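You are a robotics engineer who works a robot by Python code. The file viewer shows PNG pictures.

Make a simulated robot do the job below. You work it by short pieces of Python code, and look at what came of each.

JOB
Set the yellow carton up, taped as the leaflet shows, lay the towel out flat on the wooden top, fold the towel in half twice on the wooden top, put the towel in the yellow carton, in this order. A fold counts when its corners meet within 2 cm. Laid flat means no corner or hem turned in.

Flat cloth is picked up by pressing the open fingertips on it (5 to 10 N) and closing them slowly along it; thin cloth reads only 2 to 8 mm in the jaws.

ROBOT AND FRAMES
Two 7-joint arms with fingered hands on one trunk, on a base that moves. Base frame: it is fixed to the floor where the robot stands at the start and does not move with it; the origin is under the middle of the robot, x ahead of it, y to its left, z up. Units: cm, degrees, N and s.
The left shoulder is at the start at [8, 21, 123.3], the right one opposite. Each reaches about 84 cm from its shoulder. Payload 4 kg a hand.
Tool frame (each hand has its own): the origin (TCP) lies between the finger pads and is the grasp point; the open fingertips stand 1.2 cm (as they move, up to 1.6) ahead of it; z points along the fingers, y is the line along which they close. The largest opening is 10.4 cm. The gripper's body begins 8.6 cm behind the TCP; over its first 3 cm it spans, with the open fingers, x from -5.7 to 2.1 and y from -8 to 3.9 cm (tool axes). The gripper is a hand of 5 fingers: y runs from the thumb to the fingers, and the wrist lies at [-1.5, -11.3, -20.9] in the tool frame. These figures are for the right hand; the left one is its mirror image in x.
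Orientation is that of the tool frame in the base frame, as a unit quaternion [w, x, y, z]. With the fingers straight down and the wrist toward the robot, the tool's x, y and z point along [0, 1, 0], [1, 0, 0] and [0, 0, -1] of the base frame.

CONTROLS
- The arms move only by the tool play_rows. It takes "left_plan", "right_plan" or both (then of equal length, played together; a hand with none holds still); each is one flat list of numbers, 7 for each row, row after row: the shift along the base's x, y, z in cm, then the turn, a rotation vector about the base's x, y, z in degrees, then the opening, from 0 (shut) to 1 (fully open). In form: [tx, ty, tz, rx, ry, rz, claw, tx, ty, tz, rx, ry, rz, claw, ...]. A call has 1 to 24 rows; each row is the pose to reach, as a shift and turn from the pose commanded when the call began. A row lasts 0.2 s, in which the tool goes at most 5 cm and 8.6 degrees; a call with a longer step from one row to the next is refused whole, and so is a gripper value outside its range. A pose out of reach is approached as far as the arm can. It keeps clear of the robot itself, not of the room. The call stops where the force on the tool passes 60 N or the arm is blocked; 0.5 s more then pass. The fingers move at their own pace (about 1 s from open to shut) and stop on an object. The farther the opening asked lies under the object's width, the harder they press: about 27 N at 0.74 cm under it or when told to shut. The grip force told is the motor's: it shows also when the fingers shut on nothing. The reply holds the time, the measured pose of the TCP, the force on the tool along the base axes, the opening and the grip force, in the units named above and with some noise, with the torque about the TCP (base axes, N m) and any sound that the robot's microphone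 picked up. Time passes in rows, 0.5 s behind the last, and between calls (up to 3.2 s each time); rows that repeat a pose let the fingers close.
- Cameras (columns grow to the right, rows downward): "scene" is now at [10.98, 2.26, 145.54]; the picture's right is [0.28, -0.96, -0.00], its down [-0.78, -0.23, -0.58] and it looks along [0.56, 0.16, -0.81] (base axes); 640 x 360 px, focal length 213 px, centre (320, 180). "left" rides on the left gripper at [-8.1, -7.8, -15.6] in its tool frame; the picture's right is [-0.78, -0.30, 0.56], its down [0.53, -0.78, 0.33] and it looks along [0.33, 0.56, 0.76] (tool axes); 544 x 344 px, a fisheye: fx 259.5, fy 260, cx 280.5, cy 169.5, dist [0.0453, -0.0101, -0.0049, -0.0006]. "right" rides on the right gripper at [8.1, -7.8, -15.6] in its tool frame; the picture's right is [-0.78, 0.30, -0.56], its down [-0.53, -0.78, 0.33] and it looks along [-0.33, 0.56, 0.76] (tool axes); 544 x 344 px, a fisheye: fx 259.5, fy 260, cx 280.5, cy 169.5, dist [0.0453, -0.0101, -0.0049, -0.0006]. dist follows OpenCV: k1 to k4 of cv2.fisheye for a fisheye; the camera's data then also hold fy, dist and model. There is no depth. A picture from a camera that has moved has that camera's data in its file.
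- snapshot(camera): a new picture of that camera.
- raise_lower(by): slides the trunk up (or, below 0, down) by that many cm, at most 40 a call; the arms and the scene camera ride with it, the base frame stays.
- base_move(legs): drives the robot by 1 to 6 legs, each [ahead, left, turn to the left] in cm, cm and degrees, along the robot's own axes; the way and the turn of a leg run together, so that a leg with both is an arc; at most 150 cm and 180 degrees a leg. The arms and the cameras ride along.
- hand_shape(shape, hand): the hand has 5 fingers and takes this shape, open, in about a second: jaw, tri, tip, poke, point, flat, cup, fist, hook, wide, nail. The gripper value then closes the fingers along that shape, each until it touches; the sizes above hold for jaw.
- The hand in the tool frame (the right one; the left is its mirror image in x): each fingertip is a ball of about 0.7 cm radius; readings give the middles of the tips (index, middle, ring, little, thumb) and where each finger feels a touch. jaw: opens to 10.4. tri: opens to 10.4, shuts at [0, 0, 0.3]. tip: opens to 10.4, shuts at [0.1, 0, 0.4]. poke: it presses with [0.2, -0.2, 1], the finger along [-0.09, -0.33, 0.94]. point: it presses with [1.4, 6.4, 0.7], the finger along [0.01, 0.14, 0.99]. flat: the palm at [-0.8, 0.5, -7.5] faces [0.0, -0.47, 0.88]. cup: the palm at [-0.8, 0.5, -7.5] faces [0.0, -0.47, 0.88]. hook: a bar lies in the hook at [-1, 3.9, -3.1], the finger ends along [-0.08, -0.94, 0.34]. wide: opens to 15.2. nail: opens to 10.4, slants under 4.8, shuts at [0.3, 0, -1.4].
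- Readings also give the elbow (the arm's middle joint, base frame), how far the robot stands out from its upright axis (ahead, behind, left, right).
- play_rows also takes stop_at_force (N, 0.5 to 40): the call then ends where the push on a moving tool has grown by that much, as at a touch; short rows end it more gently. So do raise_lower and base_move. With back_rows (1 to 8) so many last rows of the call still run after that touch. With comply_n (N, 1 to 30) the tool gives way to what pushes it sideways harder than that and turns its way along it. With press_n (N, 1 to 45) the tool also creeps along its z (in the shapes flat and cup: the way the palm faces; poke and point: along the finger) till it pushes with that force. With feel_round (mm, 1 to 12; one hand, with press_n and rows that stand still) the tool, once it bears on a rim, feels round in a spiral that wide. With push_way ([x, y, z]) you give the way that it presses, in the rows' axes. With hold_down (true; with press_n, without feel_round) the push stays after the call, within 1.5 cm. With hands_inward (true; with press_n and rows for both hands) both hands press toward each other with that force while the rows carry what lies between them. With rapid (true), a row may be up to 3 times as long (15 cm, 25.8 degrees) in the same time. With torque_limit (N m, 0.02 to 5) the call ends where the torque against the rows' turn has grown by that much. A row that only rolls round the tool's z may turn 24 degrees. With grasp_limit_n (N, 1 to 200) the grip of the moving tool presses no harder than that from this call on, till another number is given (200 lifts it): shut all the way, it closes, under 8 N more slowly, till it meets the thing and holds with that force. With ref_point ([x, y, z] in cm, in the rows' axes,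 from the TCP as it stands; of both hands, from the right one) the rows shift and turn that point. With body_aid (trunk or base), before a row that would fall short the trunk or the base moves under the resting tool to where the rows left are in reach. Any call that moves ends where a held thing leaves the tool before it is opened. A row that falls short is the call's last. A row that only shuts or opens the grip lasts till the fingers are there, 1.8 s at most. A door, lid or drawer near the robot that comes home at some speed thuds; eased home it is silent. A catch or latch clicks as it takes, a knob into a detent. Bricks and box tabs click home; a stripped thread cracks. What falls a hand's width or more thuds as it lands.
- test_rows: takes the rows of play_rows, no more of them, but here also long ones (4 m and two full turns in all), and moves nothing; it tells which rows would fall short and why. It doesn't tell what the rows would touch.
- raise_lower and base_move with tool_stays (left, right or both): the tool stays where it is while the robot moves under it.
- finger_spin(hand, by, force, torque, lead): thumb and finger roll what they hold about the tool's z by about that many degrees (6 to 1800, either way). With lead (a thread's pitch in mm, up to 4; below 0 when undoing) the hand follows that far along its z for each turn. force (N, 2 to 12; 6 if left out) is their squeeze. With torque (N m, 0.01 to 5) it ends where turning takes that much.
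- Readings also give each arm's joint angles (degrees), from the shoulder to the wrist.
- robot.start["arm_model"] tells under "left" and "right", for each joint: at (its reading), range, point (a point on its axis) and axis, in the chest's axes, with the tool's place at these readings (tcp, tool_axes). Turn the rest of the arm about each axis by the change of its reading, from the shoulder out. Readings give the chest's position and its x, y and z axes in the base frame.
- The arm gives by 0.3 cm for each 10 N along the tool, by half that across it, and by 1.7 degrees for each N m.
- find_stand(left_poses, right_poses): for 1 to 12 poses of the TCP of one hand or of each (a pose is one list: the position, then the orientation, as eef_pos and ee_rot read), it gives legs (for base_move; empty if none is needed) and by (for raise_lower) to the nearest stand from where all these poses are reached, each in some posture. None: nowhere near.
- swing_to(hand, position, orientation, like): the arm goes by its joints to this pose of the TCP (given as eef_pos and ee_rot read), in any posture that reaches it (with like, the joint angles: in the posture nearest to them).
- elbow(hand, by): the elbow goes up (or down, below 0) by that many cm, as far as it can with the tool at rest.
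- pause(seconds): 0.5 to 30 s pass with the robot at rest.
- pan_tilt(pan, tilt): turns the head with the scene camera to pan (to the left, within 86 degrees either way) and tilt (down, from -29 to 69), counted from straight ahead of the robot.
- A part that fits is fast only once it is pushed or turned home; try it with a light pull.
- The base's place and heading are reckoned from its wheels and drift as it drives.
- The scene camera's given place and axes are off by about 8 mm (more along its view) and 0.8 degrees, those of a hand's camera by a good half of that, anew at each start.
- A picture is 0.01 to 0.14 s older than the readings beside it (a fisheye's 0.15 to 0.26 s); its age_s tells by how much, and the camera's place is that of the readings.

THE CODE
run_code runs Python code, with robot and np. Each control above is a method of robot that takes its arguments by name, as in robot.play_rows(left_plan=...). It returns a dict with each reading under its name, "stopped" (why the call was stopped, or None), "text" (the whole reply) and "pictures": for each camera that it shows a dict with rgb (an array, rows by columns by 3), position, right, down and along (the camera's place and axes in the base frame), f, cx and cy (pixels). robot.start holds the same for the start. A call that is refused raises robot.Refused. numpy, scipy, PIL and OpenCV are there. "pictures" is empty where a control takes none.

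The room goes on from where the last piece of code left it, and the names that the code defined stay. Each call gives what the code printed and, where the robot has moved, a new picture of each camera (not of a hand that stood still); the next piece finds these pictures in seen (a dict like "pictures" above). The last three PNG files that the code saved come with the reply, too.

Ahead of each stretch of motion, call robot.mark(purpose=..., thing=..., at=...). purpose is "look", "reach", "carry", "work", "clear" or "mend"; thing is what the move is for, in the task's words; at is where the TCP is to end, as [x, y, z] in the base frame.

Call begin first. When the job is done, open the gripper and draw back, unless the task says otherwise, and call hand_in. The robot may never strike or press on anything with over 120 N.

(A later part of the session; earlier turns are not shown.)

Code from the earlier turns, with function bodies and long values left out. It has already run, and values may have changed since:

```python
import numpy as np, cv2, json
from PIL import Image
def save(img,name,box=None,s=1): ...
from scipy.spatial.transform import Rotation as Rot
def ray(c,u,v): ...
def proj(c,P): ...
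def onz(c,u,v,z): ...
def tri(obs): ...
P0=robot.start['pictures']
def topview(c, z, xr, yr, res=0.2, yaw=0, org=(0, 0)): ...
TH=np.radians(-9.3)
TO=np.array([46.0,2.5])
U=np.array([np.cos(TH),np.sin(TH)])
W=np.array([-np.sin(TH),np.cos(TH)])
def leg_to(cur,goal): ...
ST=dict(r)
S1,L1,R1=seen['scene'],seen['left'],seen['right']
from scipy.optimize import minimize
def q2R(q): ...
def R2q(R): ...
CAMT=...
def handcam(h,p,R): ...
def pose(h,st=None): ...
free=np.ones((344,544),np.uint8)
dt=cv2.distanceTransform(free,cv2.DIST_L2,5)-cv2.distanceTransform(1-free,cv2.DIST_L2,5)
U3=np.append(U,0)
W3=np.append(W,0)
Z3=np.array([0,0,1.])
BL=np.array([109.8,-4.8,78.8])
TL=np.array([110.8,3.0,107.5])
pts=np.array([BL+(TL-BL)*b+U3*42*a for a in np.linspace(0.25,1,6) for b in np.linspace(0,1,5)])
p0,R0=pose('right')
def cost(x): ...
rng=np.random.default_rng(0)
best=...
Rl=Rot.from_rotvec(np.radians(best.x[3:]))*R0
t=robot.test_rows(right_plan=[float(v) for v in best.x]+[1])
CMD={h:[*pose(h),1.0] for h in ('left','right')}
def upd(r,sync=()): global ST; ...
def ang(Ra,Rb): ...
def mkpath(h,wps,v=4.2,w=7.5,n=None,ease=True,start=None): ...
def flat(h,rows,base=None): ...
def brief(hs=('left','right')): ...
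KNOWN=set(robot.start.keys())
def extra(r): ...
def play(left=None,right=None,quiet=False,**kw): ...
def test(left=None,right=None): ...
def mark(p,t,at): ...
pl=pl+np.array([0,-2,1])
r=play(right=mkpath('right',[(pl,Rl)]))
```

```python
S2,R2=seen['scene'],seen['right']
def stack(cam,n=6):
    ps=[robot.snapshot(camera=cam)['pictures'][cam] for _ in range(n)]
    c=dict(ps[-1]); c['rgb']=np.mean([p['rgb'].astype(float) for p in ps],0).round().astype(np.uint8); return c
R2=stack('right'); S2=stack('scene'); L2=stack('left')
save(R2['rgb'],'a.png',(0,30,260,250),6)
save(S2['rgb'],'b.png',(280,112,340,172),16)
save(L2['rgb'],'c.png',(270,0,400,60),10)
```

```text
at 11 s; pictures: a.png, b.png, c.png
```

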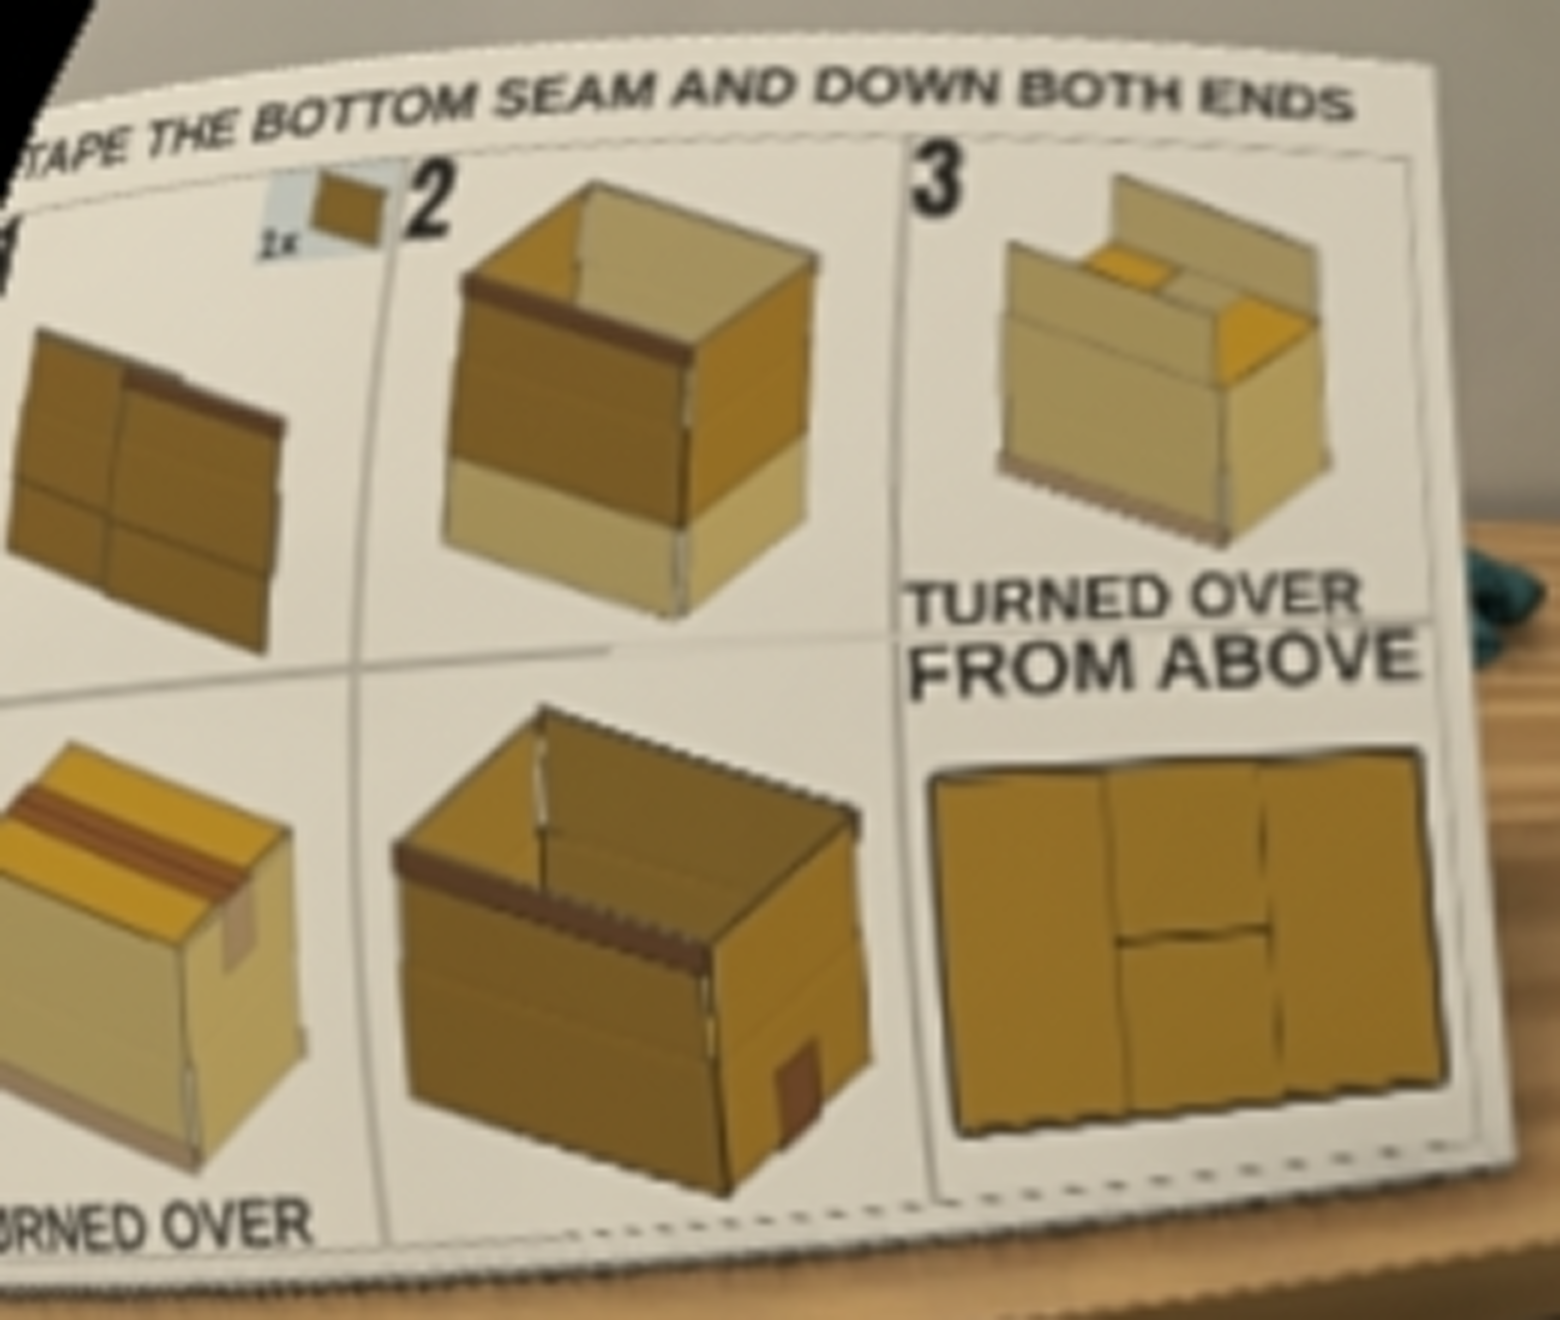

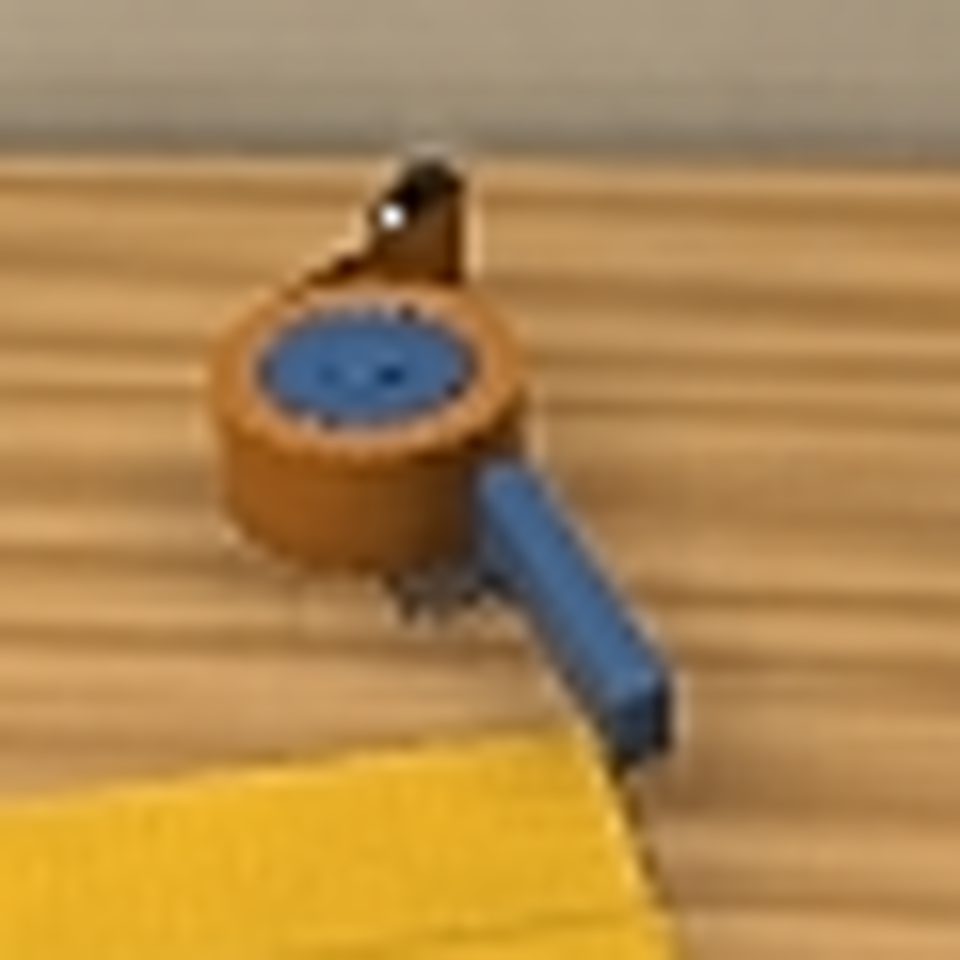

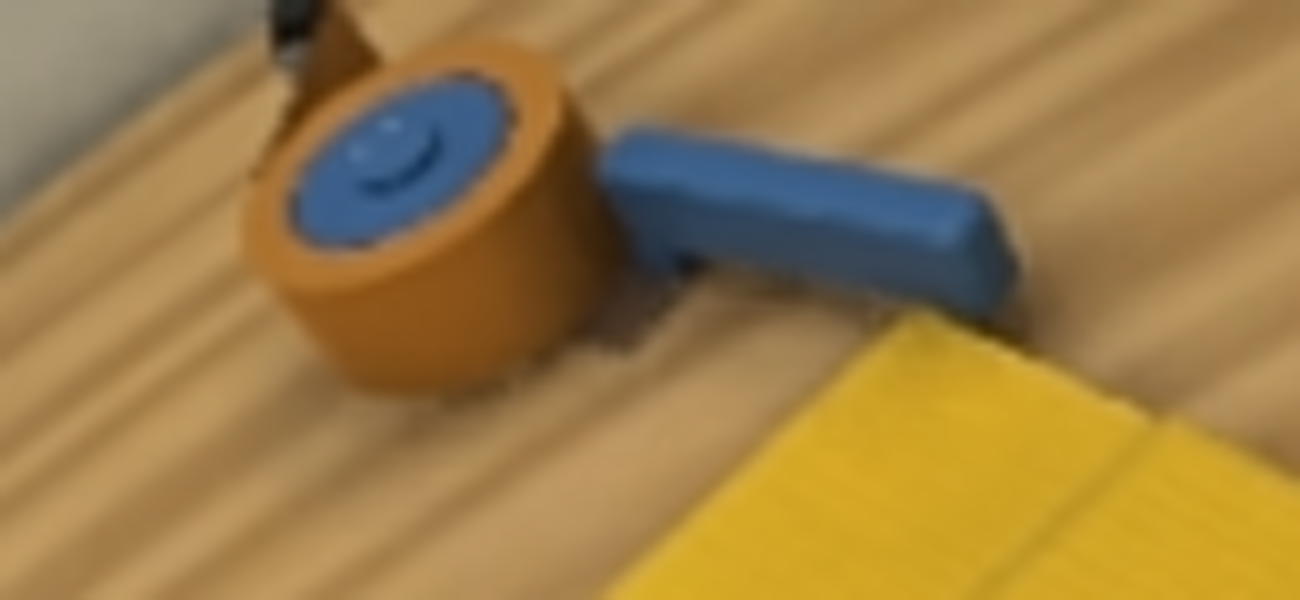

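```python
def setT(o,deg):
    global TO,TH,U3,W3,RT
    TO=np.array([o[0],o[1],0.]);TH=np.radians(deg);RT=Rot.from_rotvec([0,0,TH]);U3=RT.apply([1,0,0]);W3=RT.apply([0,1,0])
def T(u,w=None,z=None):
    p=np.array([u,w,z],float) if w is not None else np.array(u,float); return TO+RT.apply(p)
def iT(p): return RT.inv().apply(np.array(p,float)-TO)
setT((48.5,0.8),-9.9)
def top(c,z,ur,wr,res=0.1,grid=5):
    us=np.arange(ur[0],ur[1],res); ws=np.arange(wr[1],wr[0],-res)
    Uu,Ww=np.meshgrid(us,ws); P=TO+Uu[...,None]*U3+Ww[...,None]*W3+np.array([0,0,z])
    uv=np.nan_to_num(proj(c,P),nan=-10).astype(np.float32)
    im=cv2.remap(c['rgb'],uv[...,0],uv[...,1],cv2.INTER_CUBIC)
    if grid:
        for u in range(int(np.ceil(ur[0]/grid))*grid,int(ur[1]),grid):
            for w in range(int(np.ceil(wr[0]/grid))*grid,int(wr[1])+1,grid):
                x,y=int(round((u-ur[0])/res)),int(round((wr[1]-w)/res)); cv2.drawMarker(im,(x,y),(255,0,255),cv2.MARKER_CROSS,5,1)
            cv2.putText(im,str(u),(int((u-ur[0])/res)-8,12),0,0.4,(255,255,255),1)
        for w in range(int(np.ceil(wr[0]/grid))*grid,int(wr[1])+1,grid): cv2.putText(im,str(w),(0,int((wr[1]-w)/res)+4),0,0.4,(255,255,255),1)
    return im
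def sv(im,n='a.png'): Image.fromarray(im).save(n)
print('handle end top',[iT(x) if i==0 else x for i,x in enumerate(tri([(S2,280+650/16-.5,112+685/16-.5),(L2,270+96.5-.5,21.5-.5)]))])
print('hub',[iT(x) if i==0 else x for i,x in enumerate(tri([(S2,280+365/16-.5,112+362/16-.5),(L2,270+39.5-.5,14.5-.5)]))])
print('corner',[iT(x) if i==0 else x for i,x in enumerate(tri([(S2,280+580/16-.5,112+732/16-.5),(L2,270+91.5-.5,31.2-.5)]))])
sv(np.hstack([top(S2,79.3,(-8,68),(-12,70),0.11),top(L2,79.3,(-8,68),(-12,70),0.11)]))
```

```text
handle end top [array([45.47, 33.09, 81.02]), [0.49, 0.49]]
hub [array([35.49, 46.25, 84.29]), [0.67, 0.67]]
corner [array([43.24, 33.66, 78.73]), [0.56, 0.56]]
at 11 s; pictures: a.png
```

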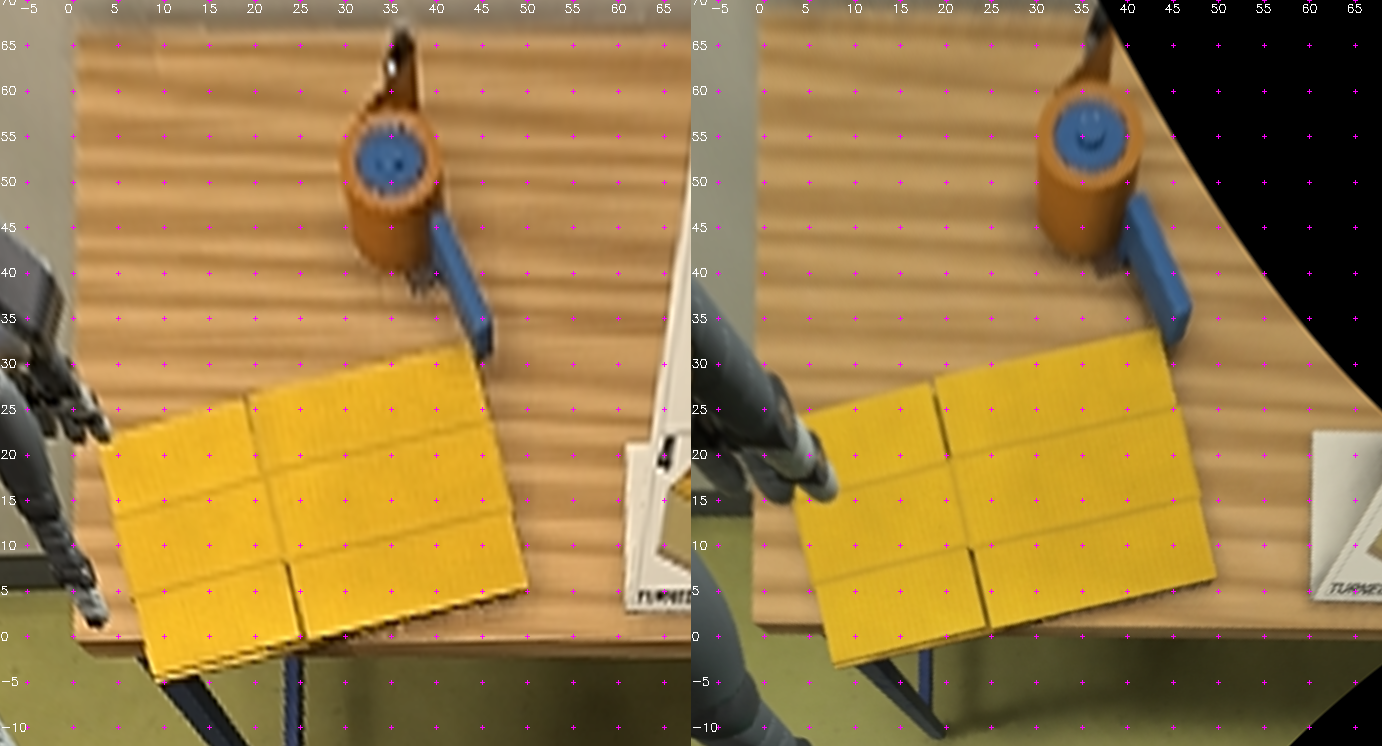

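```python
def Rzy(z,y):
    z=np.array(z,float);z/=np.linalg.norm(z);y=np.array(y,float);y=y-z*(y@z);y/=np.linalg.norm(y)
    return Rot.from_matrix(np.stack([np.cross(y,z),y,z],1))
def TR(z,y): return RT*Rzy(z,y)
def hd(deg): return np.array([np.cos(np.radians(deg)),np.sin(np.radians(deg)),0])
def drive(legs,**kw):
    r=robot.base_move(legs=legs,**kw); upd(r,('left','right')); extra(r); print(r['stopped'],r['robot x, y, heading'],iT([*r['robot x, y, heading'][:2],0])); return r
def legs_T(goals):
    cur=ST['robot x, y, heading']; out=[]
    for u,w,h in goals:
        g=T(u,w,0); G=(g[0],g[1],np.degrees(TH)+90+h); out.append(leg_to(cur,G)); cur=G
    return out
print(iT([*ST['robot x, y, heading'][:2],0]))
mark('reach','yellow carton',T(50,14,98))
play(right=mkpath('right',[(T(70,-14,98),TR([0,0,-1],hd(100)),0.55)]))
lg=legs_T([(27,-56,0),(27,-36,0)]);print(lg)
drive(lg)
r=robot.pan_tilt(pan=0,tilt=56);upd(r)
brief()
```

```text
[ 47.61 -63.85   0.  ]
  > right joints allow a turn about the tool's z of: [210.0, -190.0]
right p [115.13 -25.21  98.06] err [ 0.08 -0.18  0.06] rerr 0.3 F [-0.1, -0.6, 0.6] w 5.69 gf 0.1 q [11.7, 26.5, -0.8, 111.4, 12.1, -102.3, -13.0]
[[8.133079656112042, 20.494959236161826, -1.600000000000015], [20.0, 6.545776135154022e-15, 0.0]]
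None [68.19, -39.6, 79.2] [ 26.34 -36.41   0.  ]
left p [ 53.1   14.91 108.93] err [-0.02  0.03 -0.01] rerr 0.0 F [-0.1, 0.1, 0.4] w 10.38 gf 0.1 q [29.3, 51.0, -22.4, 107.8, 25.0, -115.2, 10.3]
right p [100.96   4.22  98.07] err [ 0.    0.01 -0.02] rerr 0.1 F [-0.2, 0.3, -0.3] w 5.7 gf 0.1 q [11.7, 26.6, -0.8, 111.3, 12.1, -102.3, -13.0]
at 18 s; pictures: scene, right, left
```

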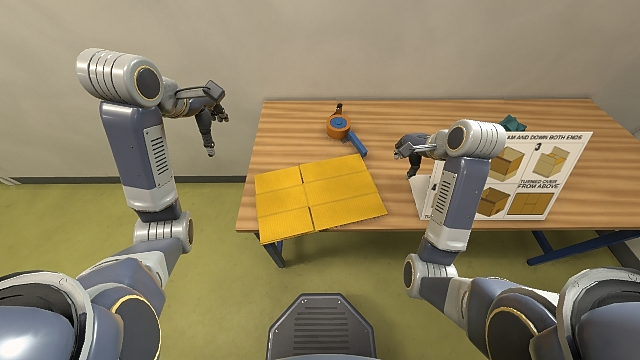

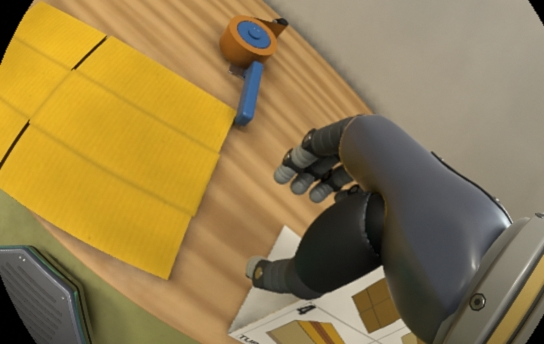

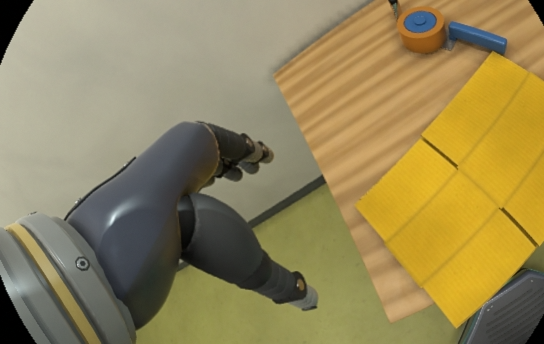

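```python
S3,L3,R3=stack('scene'),stack('left'),stack('right')
save(R3['rgb'],'a.png',(200,0,310,140),8)
save(L3['rgb'],'b.png',(375,0,525,85),8)
sv(np.hstack([top(c,79.3,(-4,56),(-10,66),0.11) for c in (S3,L3,R3)]),'c.png')
```

```text
at 18 s; pictures: a.png, b.png, c.png
```

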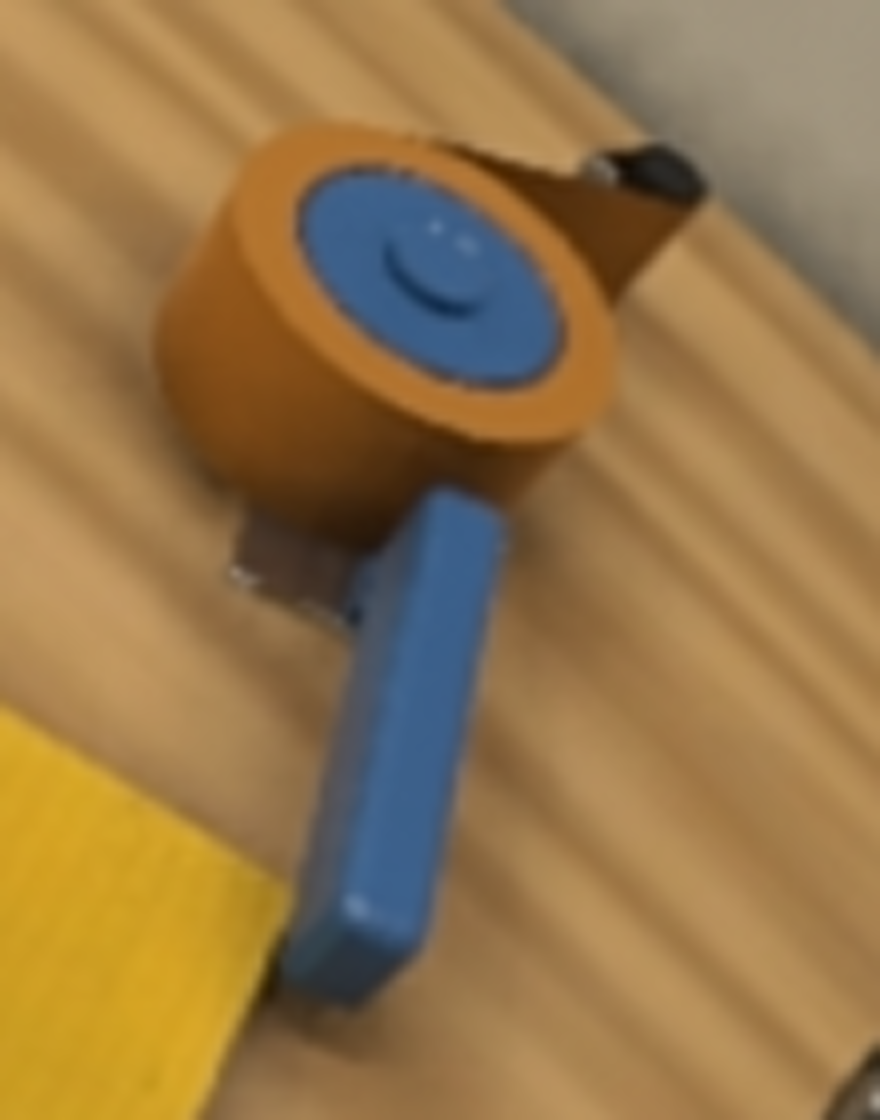

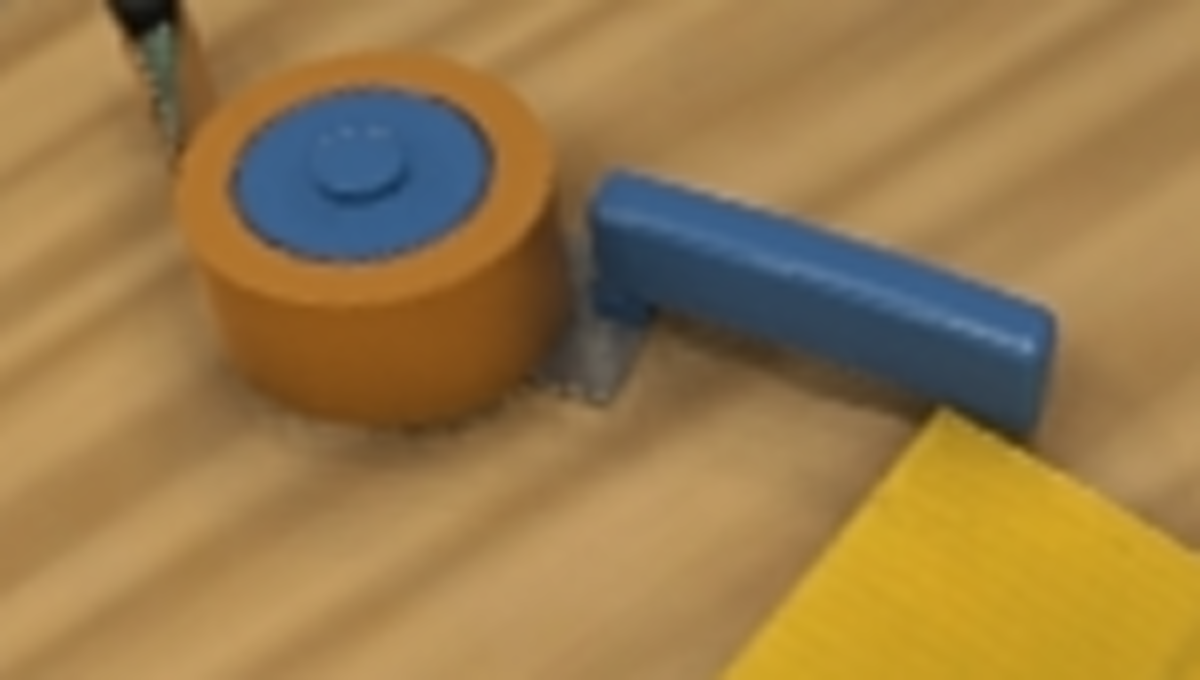

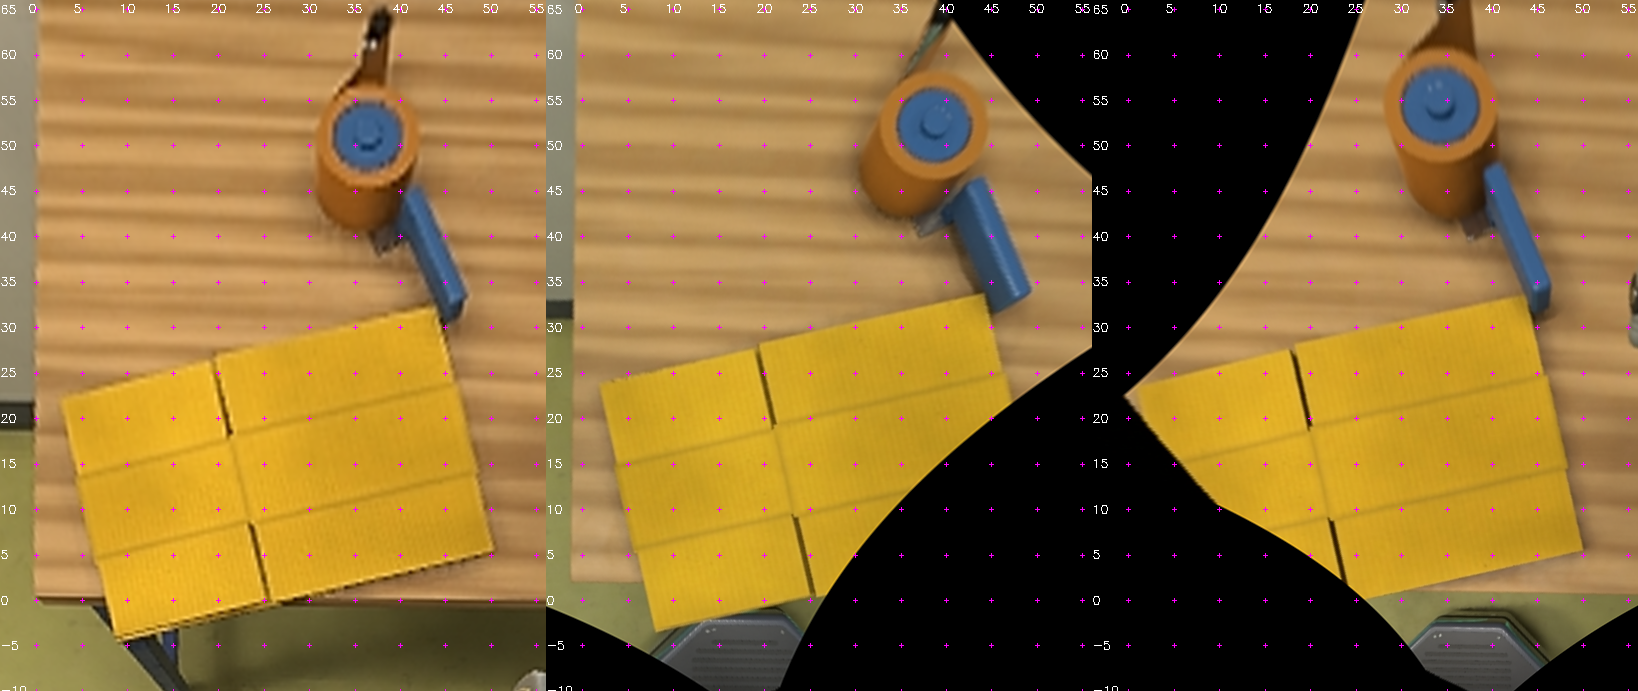

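```python
def shape(s,h):
    r=robot.hand_shape(shape=s,hand=h); upd(r); extra(r); CMD[h][2]=1.0; print(h,s,r[h+'_fingertips'],r[h+'_gripper_width']); return r
def tips(h,st=None):
    st=st or ST; p,R=pose(h,st); return p+R.apply(np.array(st[h+'_fingertips']))
CH=13.0; cu=hd(CH); cw=hd(CH+90)
A0=np.array([4.8,10,0.]); C0=np.array([46.9,19.3,0.])
mark('reach','yellow carton',T(A0-2.5*cu+[0,0,83]))
shape('tip','left')
RL=TR(-Z3*np.cos(np.radians(25))+cu*np.sin(np.radians(25)),cw)
RR=TR(-Z3,hd(CH+90-5))
l=mkpath('left',[(T(A0-2.5*cu+[0,0,83]),RL,0.5)]); rr=mkpath('right',[(T(C0+2.6*cu+[0,0,83]),RR,0.5)],n=len(l))
test(l,rr)
play(l,rr)
print(iT(tips('left')),iT(tips('right')))
```

```text
left tip [[-0.15, 5.81, 0.29], [0.91, -0.28, -4.23], [2.5, -0.74, -5.0], [3.73, -0.82, -5.58], [0.01, -5.92, 0.13]] 10.38
every row is in reach
left fingertips at the last pose, as now bent (base frame): [[52.3, 15.3, 82.8], [49.8, 9.1, 86.6], [48.1, 8.5, 86.5], [46.8, 8.4, 86.5], [52.8, 3.7, 82.9]]
right fingertips at the last pose, as now bent (base frame): [[100.2, 15.5, 82.6], [101.9, 15.4, 82.6], [103.5, 15.4, 83.0], [105.1, 15.5, 84.2], [100.6, 8.3, 82.7]]
  > left joints allow a turn about the tool's z of: [180.0, -90.0]
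  > right joints allow a turn about the tool's z of: [150.0, -110.0]
left p [52.22  9.61 82.84] err [-0.23 -0.08 -0.16] rerr 0.2 F [-0.1, -1.3, 0.5] w 5.22 gf 0.2 q [41.2, -1.5, -14.8, 103.1, 29.4, -69.1, -7.2]
right p [100.76  11.89  83.12] err [0.14 0.   0.12] rerr 0.2 F [-0.1, 0.1, -0.4] w 5.26 gf 0.0 q [8.4, 21.2, -2.5, 83.5, 10.4, -68.7, -15.4]
[[ 1.61 12.57 82.55]
 [-0.51  8.25 86.68]
 [-2.21  7.61 86.78]
 [-3.42  7.13 86.95]
 [ 2.99  6.07 82.52]] [[48.52 23.16 82.72]
 [50.17 23.33 82.72]
 [51.74 23.64 83.08]
 [53.31 24.06 84.31]
 [50.08 16.52 82.89]]
at 22 s; pictures: scene, right, left
```

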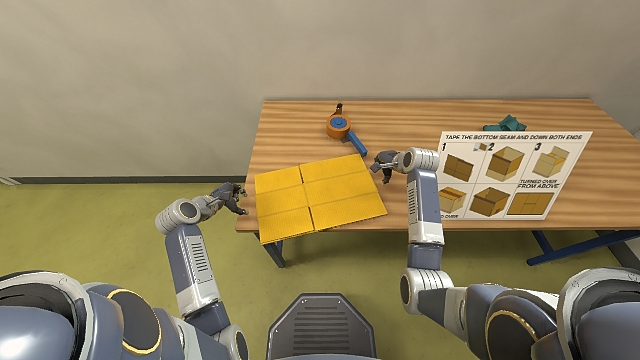

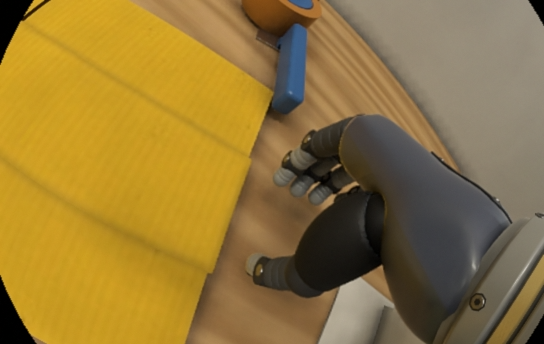

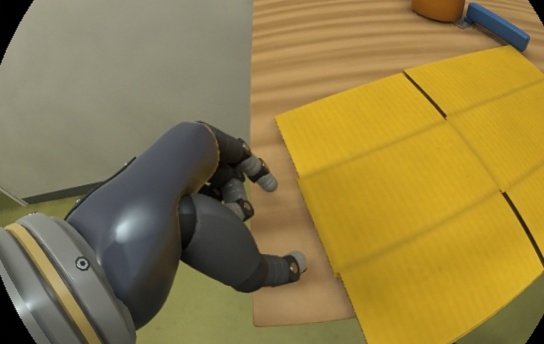

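```python
S4,L4,R4=stack('scene'),stack('left'),stack('right'); ST4=dict(ST)
def sub(c,u,v,w=4):
    g=cv2.cvtColor(c['rgb'],cv2.COLOR_RGB2HSV)[...,1].astype(np.float32)
    p=cv2.cornerSubPix(g,np.array([[[u,v]]],np.float32),(w,w),(-1,-1),(3,40,0.01))[0,0]; return (c,float(p[0]),float(p[1]))
def t3(n,obs):
    P,e=tri(obs); print(n,iT(P),e); return iT(P)
t3('FR',[sub(R4,272,92),sub(R3,235,110),sub(L3,493,51),sub(L4,508,45)])
t3('FL',[sub(L4,275,117),sub(L3,358,202)])
t3('RWF',[(R4,250.5,158),(R3,220.5,154)])
t3('RWN',[(R4,212,273),(R3,194.5,214.5)])
t3('LWF',[(L4,298,178),(L3,385,244)])
t3('LWN',[(L4,337,277),(L3,420,287)])
t3('FS1',[(L4,445,117),(L3,458,167),(R3,72,70),(R4,22,19)])
t3('tablecorner',[(L4,254,326),(L3,390,321)])
sv(np.hstack([top(L4,79.3,(-4,26),(-6,30),0.05),top(R4,79.3,(30,60),(2,38),0.05)]),'a.png')
save(S4['rgb'],'b.png',(225,140,405,250),7)
```

```text
FR [43.45 33.31 79.67] [0.14, 0.2, 0.32, 0.27]
FL [ 2.01 24.37 77.95] [0.53, 0.53]
RWF [46.04 25.11 79.13] [0.08, 0.08]
RWN [48.11 14.39 80.58] [0.01, 0.01]
LWF [ 3.54 14.59 79.31] [0.05, 0.05]
LWN [ 5.55  5.28 77.93] [0.07, 0.07]
FS1 [20.63 18.67 80.23] [0.29, 0.36, 0.29, 0.29]
tablecorner [-2.51  1.86 74.59] [0.19, 0.19]
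at 22 s; pictures: a.png, b.png
```

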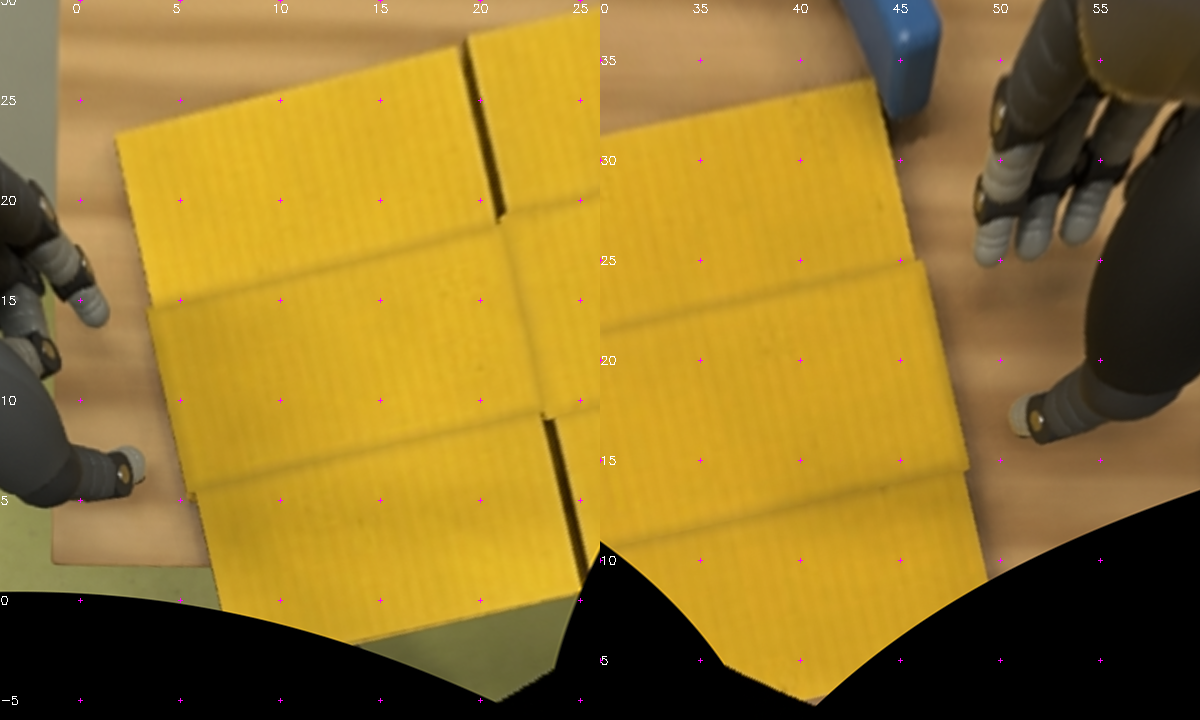

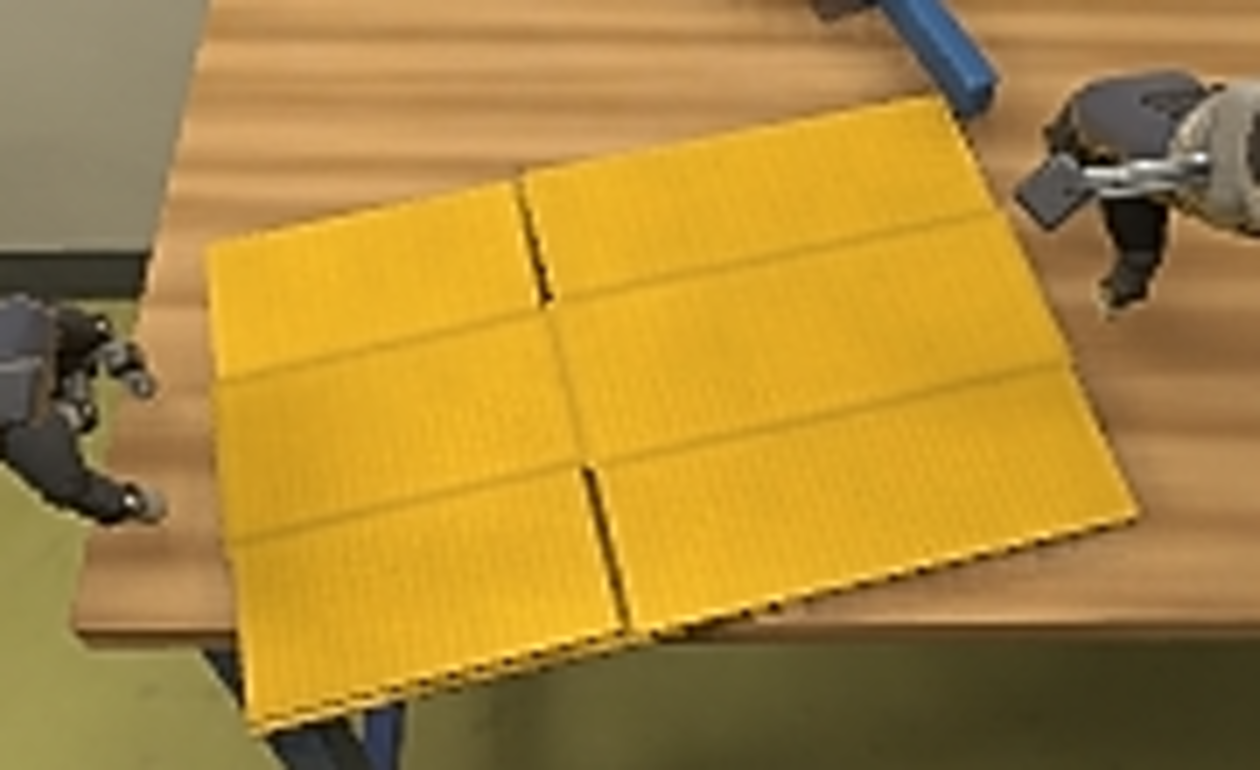

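```python
def cp(h): return iT(CMD[h][0])
mark('reach','yellow carton',T(A0-1.5*cu+[0,0,79.5]))
l=mkpath('left',[(T(A0-1.7*cu+0.4*cw+[0,0,80.8]),),(T(A0-1.7*cu+0.4*cw+[0,0,78]),)],v=0.7,ease=False)
rr=mkpath('right',[(T(C0+2.2*cu+[0,0,80.8]),)],n=4)
play(l,rr,stop_at_force=3)
print(iT(tips('left')),iT(tips('right')))
```

```text
> left_touch: [-, -, -, -, [0.56, -3.7, 1.12]]
  > left joints allow a turn about the tool's z of: [180.0, -110.0]
  > right joints allow a turn about the tool's z of: [140.0, -110.0]
  > stopped in row 8 (left hand): the force on the tool changed by as much as was asked; the commanded pose now lies on the row's line, as far along as the tool got
STOPPED stopped in row 8 (left hand): the force on the tool changed by as much as was asked; the commanded pose now lies on the row's line, as far along as the tool got
left p [53.44 10.04 79.21] err [0. 0. 0.] rerr 0.0 F [0.3, 0.2, 1.0] w 5.21 gf 0.0 q [39.8, -2.8, -15.4, 97.1, 29.6, -61.9, -9.2]
right p [100.25  11.88  80.79] err [0. 0. 0.] rerr 0.0 F [-0.5, -0.4, -0.3] w 5.26 gf 0.1 q [7.9, 19.7, -2.7, 80.9, 10.3, -64.7, -15.4]
[[ 2.74 13.2  78.91]
 [ 0.62  8.9  83.06]
 [-1.08  8.27 83.17]
 [-2.3   7.79 83.34]
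 [ 4.11  6.7  78.9 ]] [[48.02 23.07 80.39]
 [49.66 23.23 80.39]
 [51.24 23.54 80.75]
 [52.81 23.97 81.98]
 [49.58 16.42 80.56]]
at 25 s; pictures: scene, right, left
```

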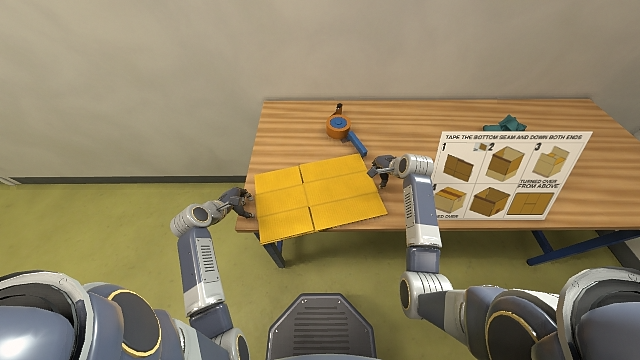

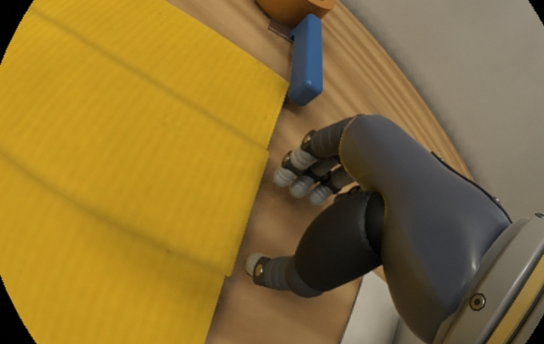

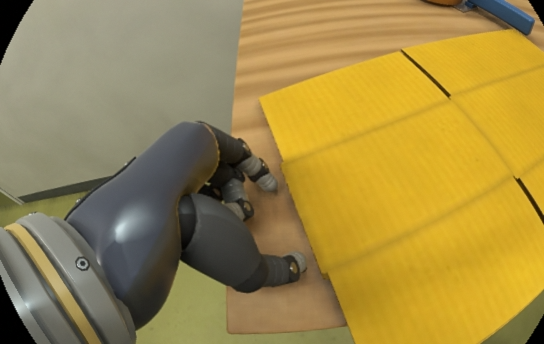

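```python
ZT=78.0
mark('work','yellow carton',T(C0-0.5*cu+[0,0,79.5]))
p=cp('right'); p1=p.copy(); p1[2]=79.45; p1-=0.4*cu
rr=mkpath('right',[(T(p1),),(T(p1-2.6*cu),)],v=0.5,ease=False)
pl_=cp('left')+0.3*cu+[0,0,-0.08]
l=mkpath('left',[(T(pl_),)],n=2)
play(l,rr,stop_at_force=6)
print(iT(tips('left')),iT(tips('right')))
```

```text
> left_touch: [[-0.28, 3.54, 1.1], -, -, -, [0.17, -3.66, 1.07]]
  > right_touch: [[1.12, 3.23, 0.27], -, -, -, [0.61, -3.52, 0.21]]
  > left joints allow a turn about the tool's z of: [180.0, -110.0]
  > right joints allow a turn about the tool's z of: [140.0, -110.0]
  > stopped in row 8 (right hand): the force on the tool changed by as much as was asked; the commanded pose now lies on the row's line, as far along as the tool got
STOPPED stopped in row 8 (right hand): the force on the tool changed by as much as was asked; the commanded pose now lies on the row's line, as far along as the tool got
left p [53.24 10.09 79.22] err [0. 0. 0.] rerr 0.0 F [-3.2, -0.3, -0.2] w 5.21 gf 0.1 q [39.7, -2.7, -15.5, 97.1, 29.2, -61.9, -8.8]
right p [98.7  11.83 79.54] err [0. 0. 0.] rerr 0.0 F [1.7, 0.4, -0.8] w 5.24 gf 0.0 q [6.0, 18.2, -3.5, 80.4, 8.5, -62.1, -12.6]
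[[ 2.52 13.22 78.91]
 [ 0.43  8.92 83.08]
 [-1.27  8.29 83.19]
 [-2.49  7.8  83.37]
 [ 3.94  6.56 79.01]] [[46.52 22.76 79.14]
 [48.17 22.91 79.15]
 [49.74 23.21 79.51]
 [51.31 23.63 80.75]
 [48.02 16.14 79.28]]
at 27 s; pictures: scene, right
```

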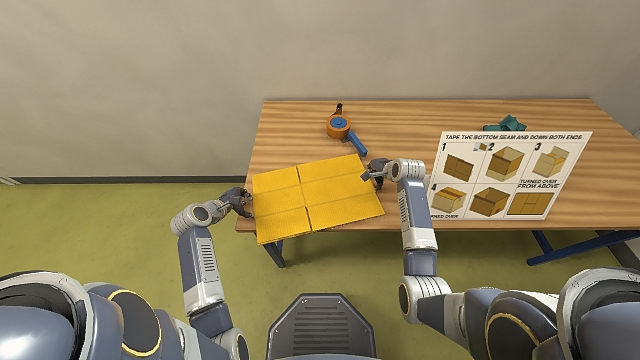

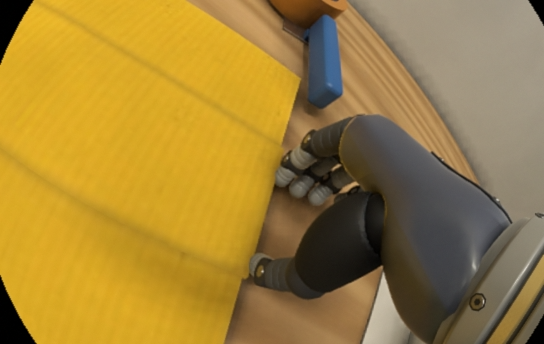

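```python
PR0=cp('right').copy(); PL0=cp('left').copy()
def arcR(th,lag=0.0,pre=0.25):
    t=np.radians(th); return PR0-cu*(17*(1-np.cos(t))+pre)+np.array([0,0,17*np.sin(t)-1.2-lag])
mark('work','yellow carton',T(arcR(30,1.0)))
rr=[(T(arcR(th,lag)),RR,0.5) for th,lag in [(4,0),(5.5,0),(8,0.1),(11,0.2),(14,0.3),(18,0.5),(22,0.7),(26,0.9),(30,1.0)]]
l=[(T(PL0+[0,0,-0.15]),RL,0.5)]
play(l,rr,stop_at_force=14)
```

```text
> left_touch: [[-0.41, 3.51, 1.03], -, -, -, [-0.04, -3.71, 1.1]]
  > right_touch: [[1.11, 3.45, 0.63], -, -, -, [0.45, -3.54, 0.37]]
  > left joints allow a turn about the tool's z of: [180.0, -110.0]
  > right joints allow a turn about the tool's z of: [160.0, -140.0]
left p [52.81 10.1  79.46] err [-0.43  0.01  0.39] rerr 0.4 F [-10.4, 0.6, 4.0] w 5.16 gf 0.0 q [40.0, -2.5, -15.0, 96.9, 29.8, -61.9, -9.7]
right p [96.85 11.48 86.11] err [ 0.67 -0.21  0.27] rerr 0.5 F [11.6, 1.7, 3.4] w 5.3 gf 0.1 q [3.8, 20.7, -4.4, 90.0, 6.4, -73.5, -7.7]
at 30 s; pictures: scene, right, left
```

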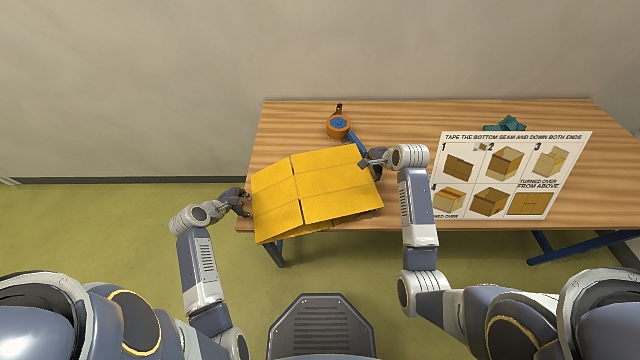

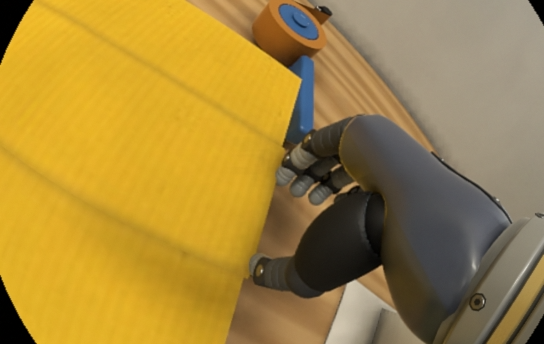

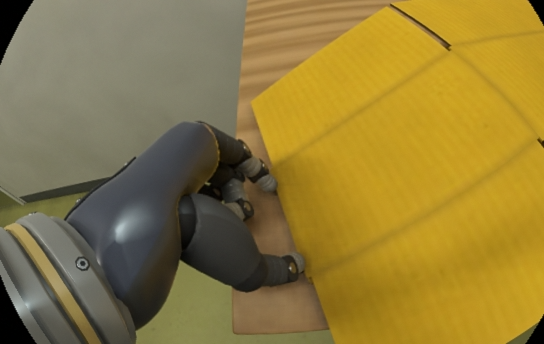

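```python
def tiltL(a): return TR(-Z3*np.cos(np.radians(a))+cu*np.sin(np.radians(a)),cw)
BALL=T(PL0+[0,0,-0.1])+RL.apply([-0.05,0,0.3])
def stopL(a,du=0,dz=0): R=tiltL(a); return (BALL-R.apply([-0.05,0,0.3])+RT.apply(cu*du)+Z3*dz,R,0.5)
mark('work','yellow carton',T(arcR(65)))
ths=[33,37,41,45,49,53,57,61,65]
rr=[(T(arcR(th,0.1,0.3)),RR,0.5) for th in ths]
l=[stopL(a) for a in np.linspace(27,45,len(ths))]
play(l,rr,stop_at_force=14)
r=robot.pause(seconds=0.5); upd(r); brief()
```

```text
> left_touch: [[0.5, 3.59, 1.1], -, -, -, [-0.52, -3.59, 0.86]]
  > right_touch: [[1.39, 4.01, -1.41], -, -, -, [0.8, -3.6, -1.56]]
  > left joints allow a turn about the tool's z of: [140.0, -190.0]
  > right joints allow a turn about the tool's z of: [170.0, -190.0]
left p [53.14 10.11 79.1 ] err [-0.02  0.02  0.05] rerr 0.4 F [-1.8, -0.2, -1.1] w 5.31 gf 0.1 q [44.7, -0.2, -9.4, 85.8, 54.5, -66.7, -20.3]
right p [88.76 11.28 93.69] err [ 0.16 -0.    0.04] rerr 0.4 F [0.7, 0.2, 1.1] w 5.22 gf 0.1 q [-5.4, 27.1, -8.7, 98.5, 0.9, -88.3, 5.8]
left p [53.13 10.12 79.13] err [-0.03  0.03  0.08] rerr 0.3 F [-1.9, -0.1, -0.2] w 5.17 gf 0.0 q [44.7, -0.2, -9.4, 85.9, 54.4, -66.7, -20.2]
right p [88.78 11.29 93.68] err [0.18 0.01 0.03] rerr 0.4 F [0.8, -0.4, -0.2] w 5.22 gf 0.0 q [-5.4, 27.1, -8.7, 98.5, 0.9, -88.3, 5.8]
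at 36 s; pictures: scene, right, left
```

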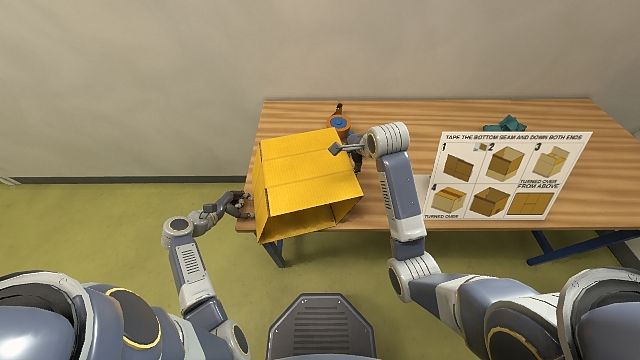

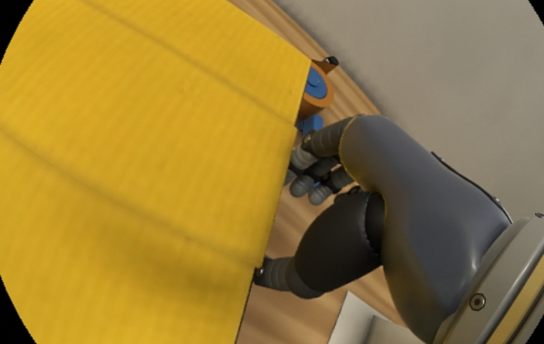

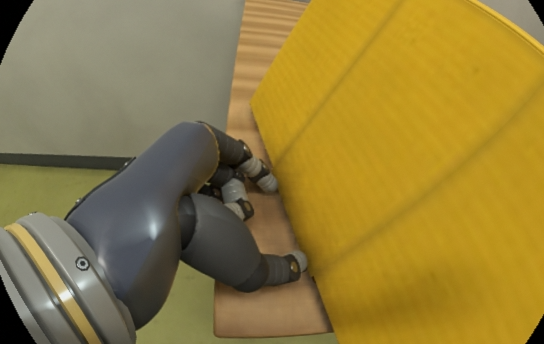

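```python
def drawT(c,segs,box,s,name='a.png',col=(255,0,0)):
    x0,y0,x1,y1=box; im=cv2.resize(c['rgb'][y0:y1,x0:x1],None,fx=s,fy=s,interpolation=cv2.INTER_CUBIC)
    for a,b in segs:
        P=np.array([T(np.array(a)+(np.array(b)-np.array(a))*t) for t in np.linspace(0,1,12)]); uv=proj(c,P)
        if np.isnan(uv).any(): continue
        uv=((uv-[x0,y0]+0.5)*s).round().astype(np.int32); cv2.polylines(im,[uv],False,col,1,cv2.LINE_AA)
    if name: sv(im,name)
    return im
def tube(A,ch,th,phi=0,a=25.5,b=17,hw=5,fl=8.6):
    cu=hd(ch);cw=hd(ch+90); e=lambda x: cu*np.cos(np.radians(x))+Z3*np.sin(np.radians(x))
    A=np.array(A,float);B=A+a*e(phi);D=A+b*e(phi+th);C=B+D-A; S=[]
    for w in (-hw-fl,-hw,hw,hw+fl):
        for p,q in((A,B),(B,C),(C,D),(D,A)): S.append((p+w*cw,q+w*cw))
    for p in (A,B,C,D): S.append((p-(hw+fl)*cw,p+(hw+fl)*cw))
    return S
A1=np.array([4.1,10.0,78.2])
S5=stack('scene')
a=drawT(S5,tube(A1,13,65),(225,110,405,260),5,None)
b=drawT(seen['left'],tube(A1,13,65),(200,0,544,344),2.18,None)
sv(np.hstack([a[:749],b[:749]]))
```

```text
at 36 s; pictures: a.png
```

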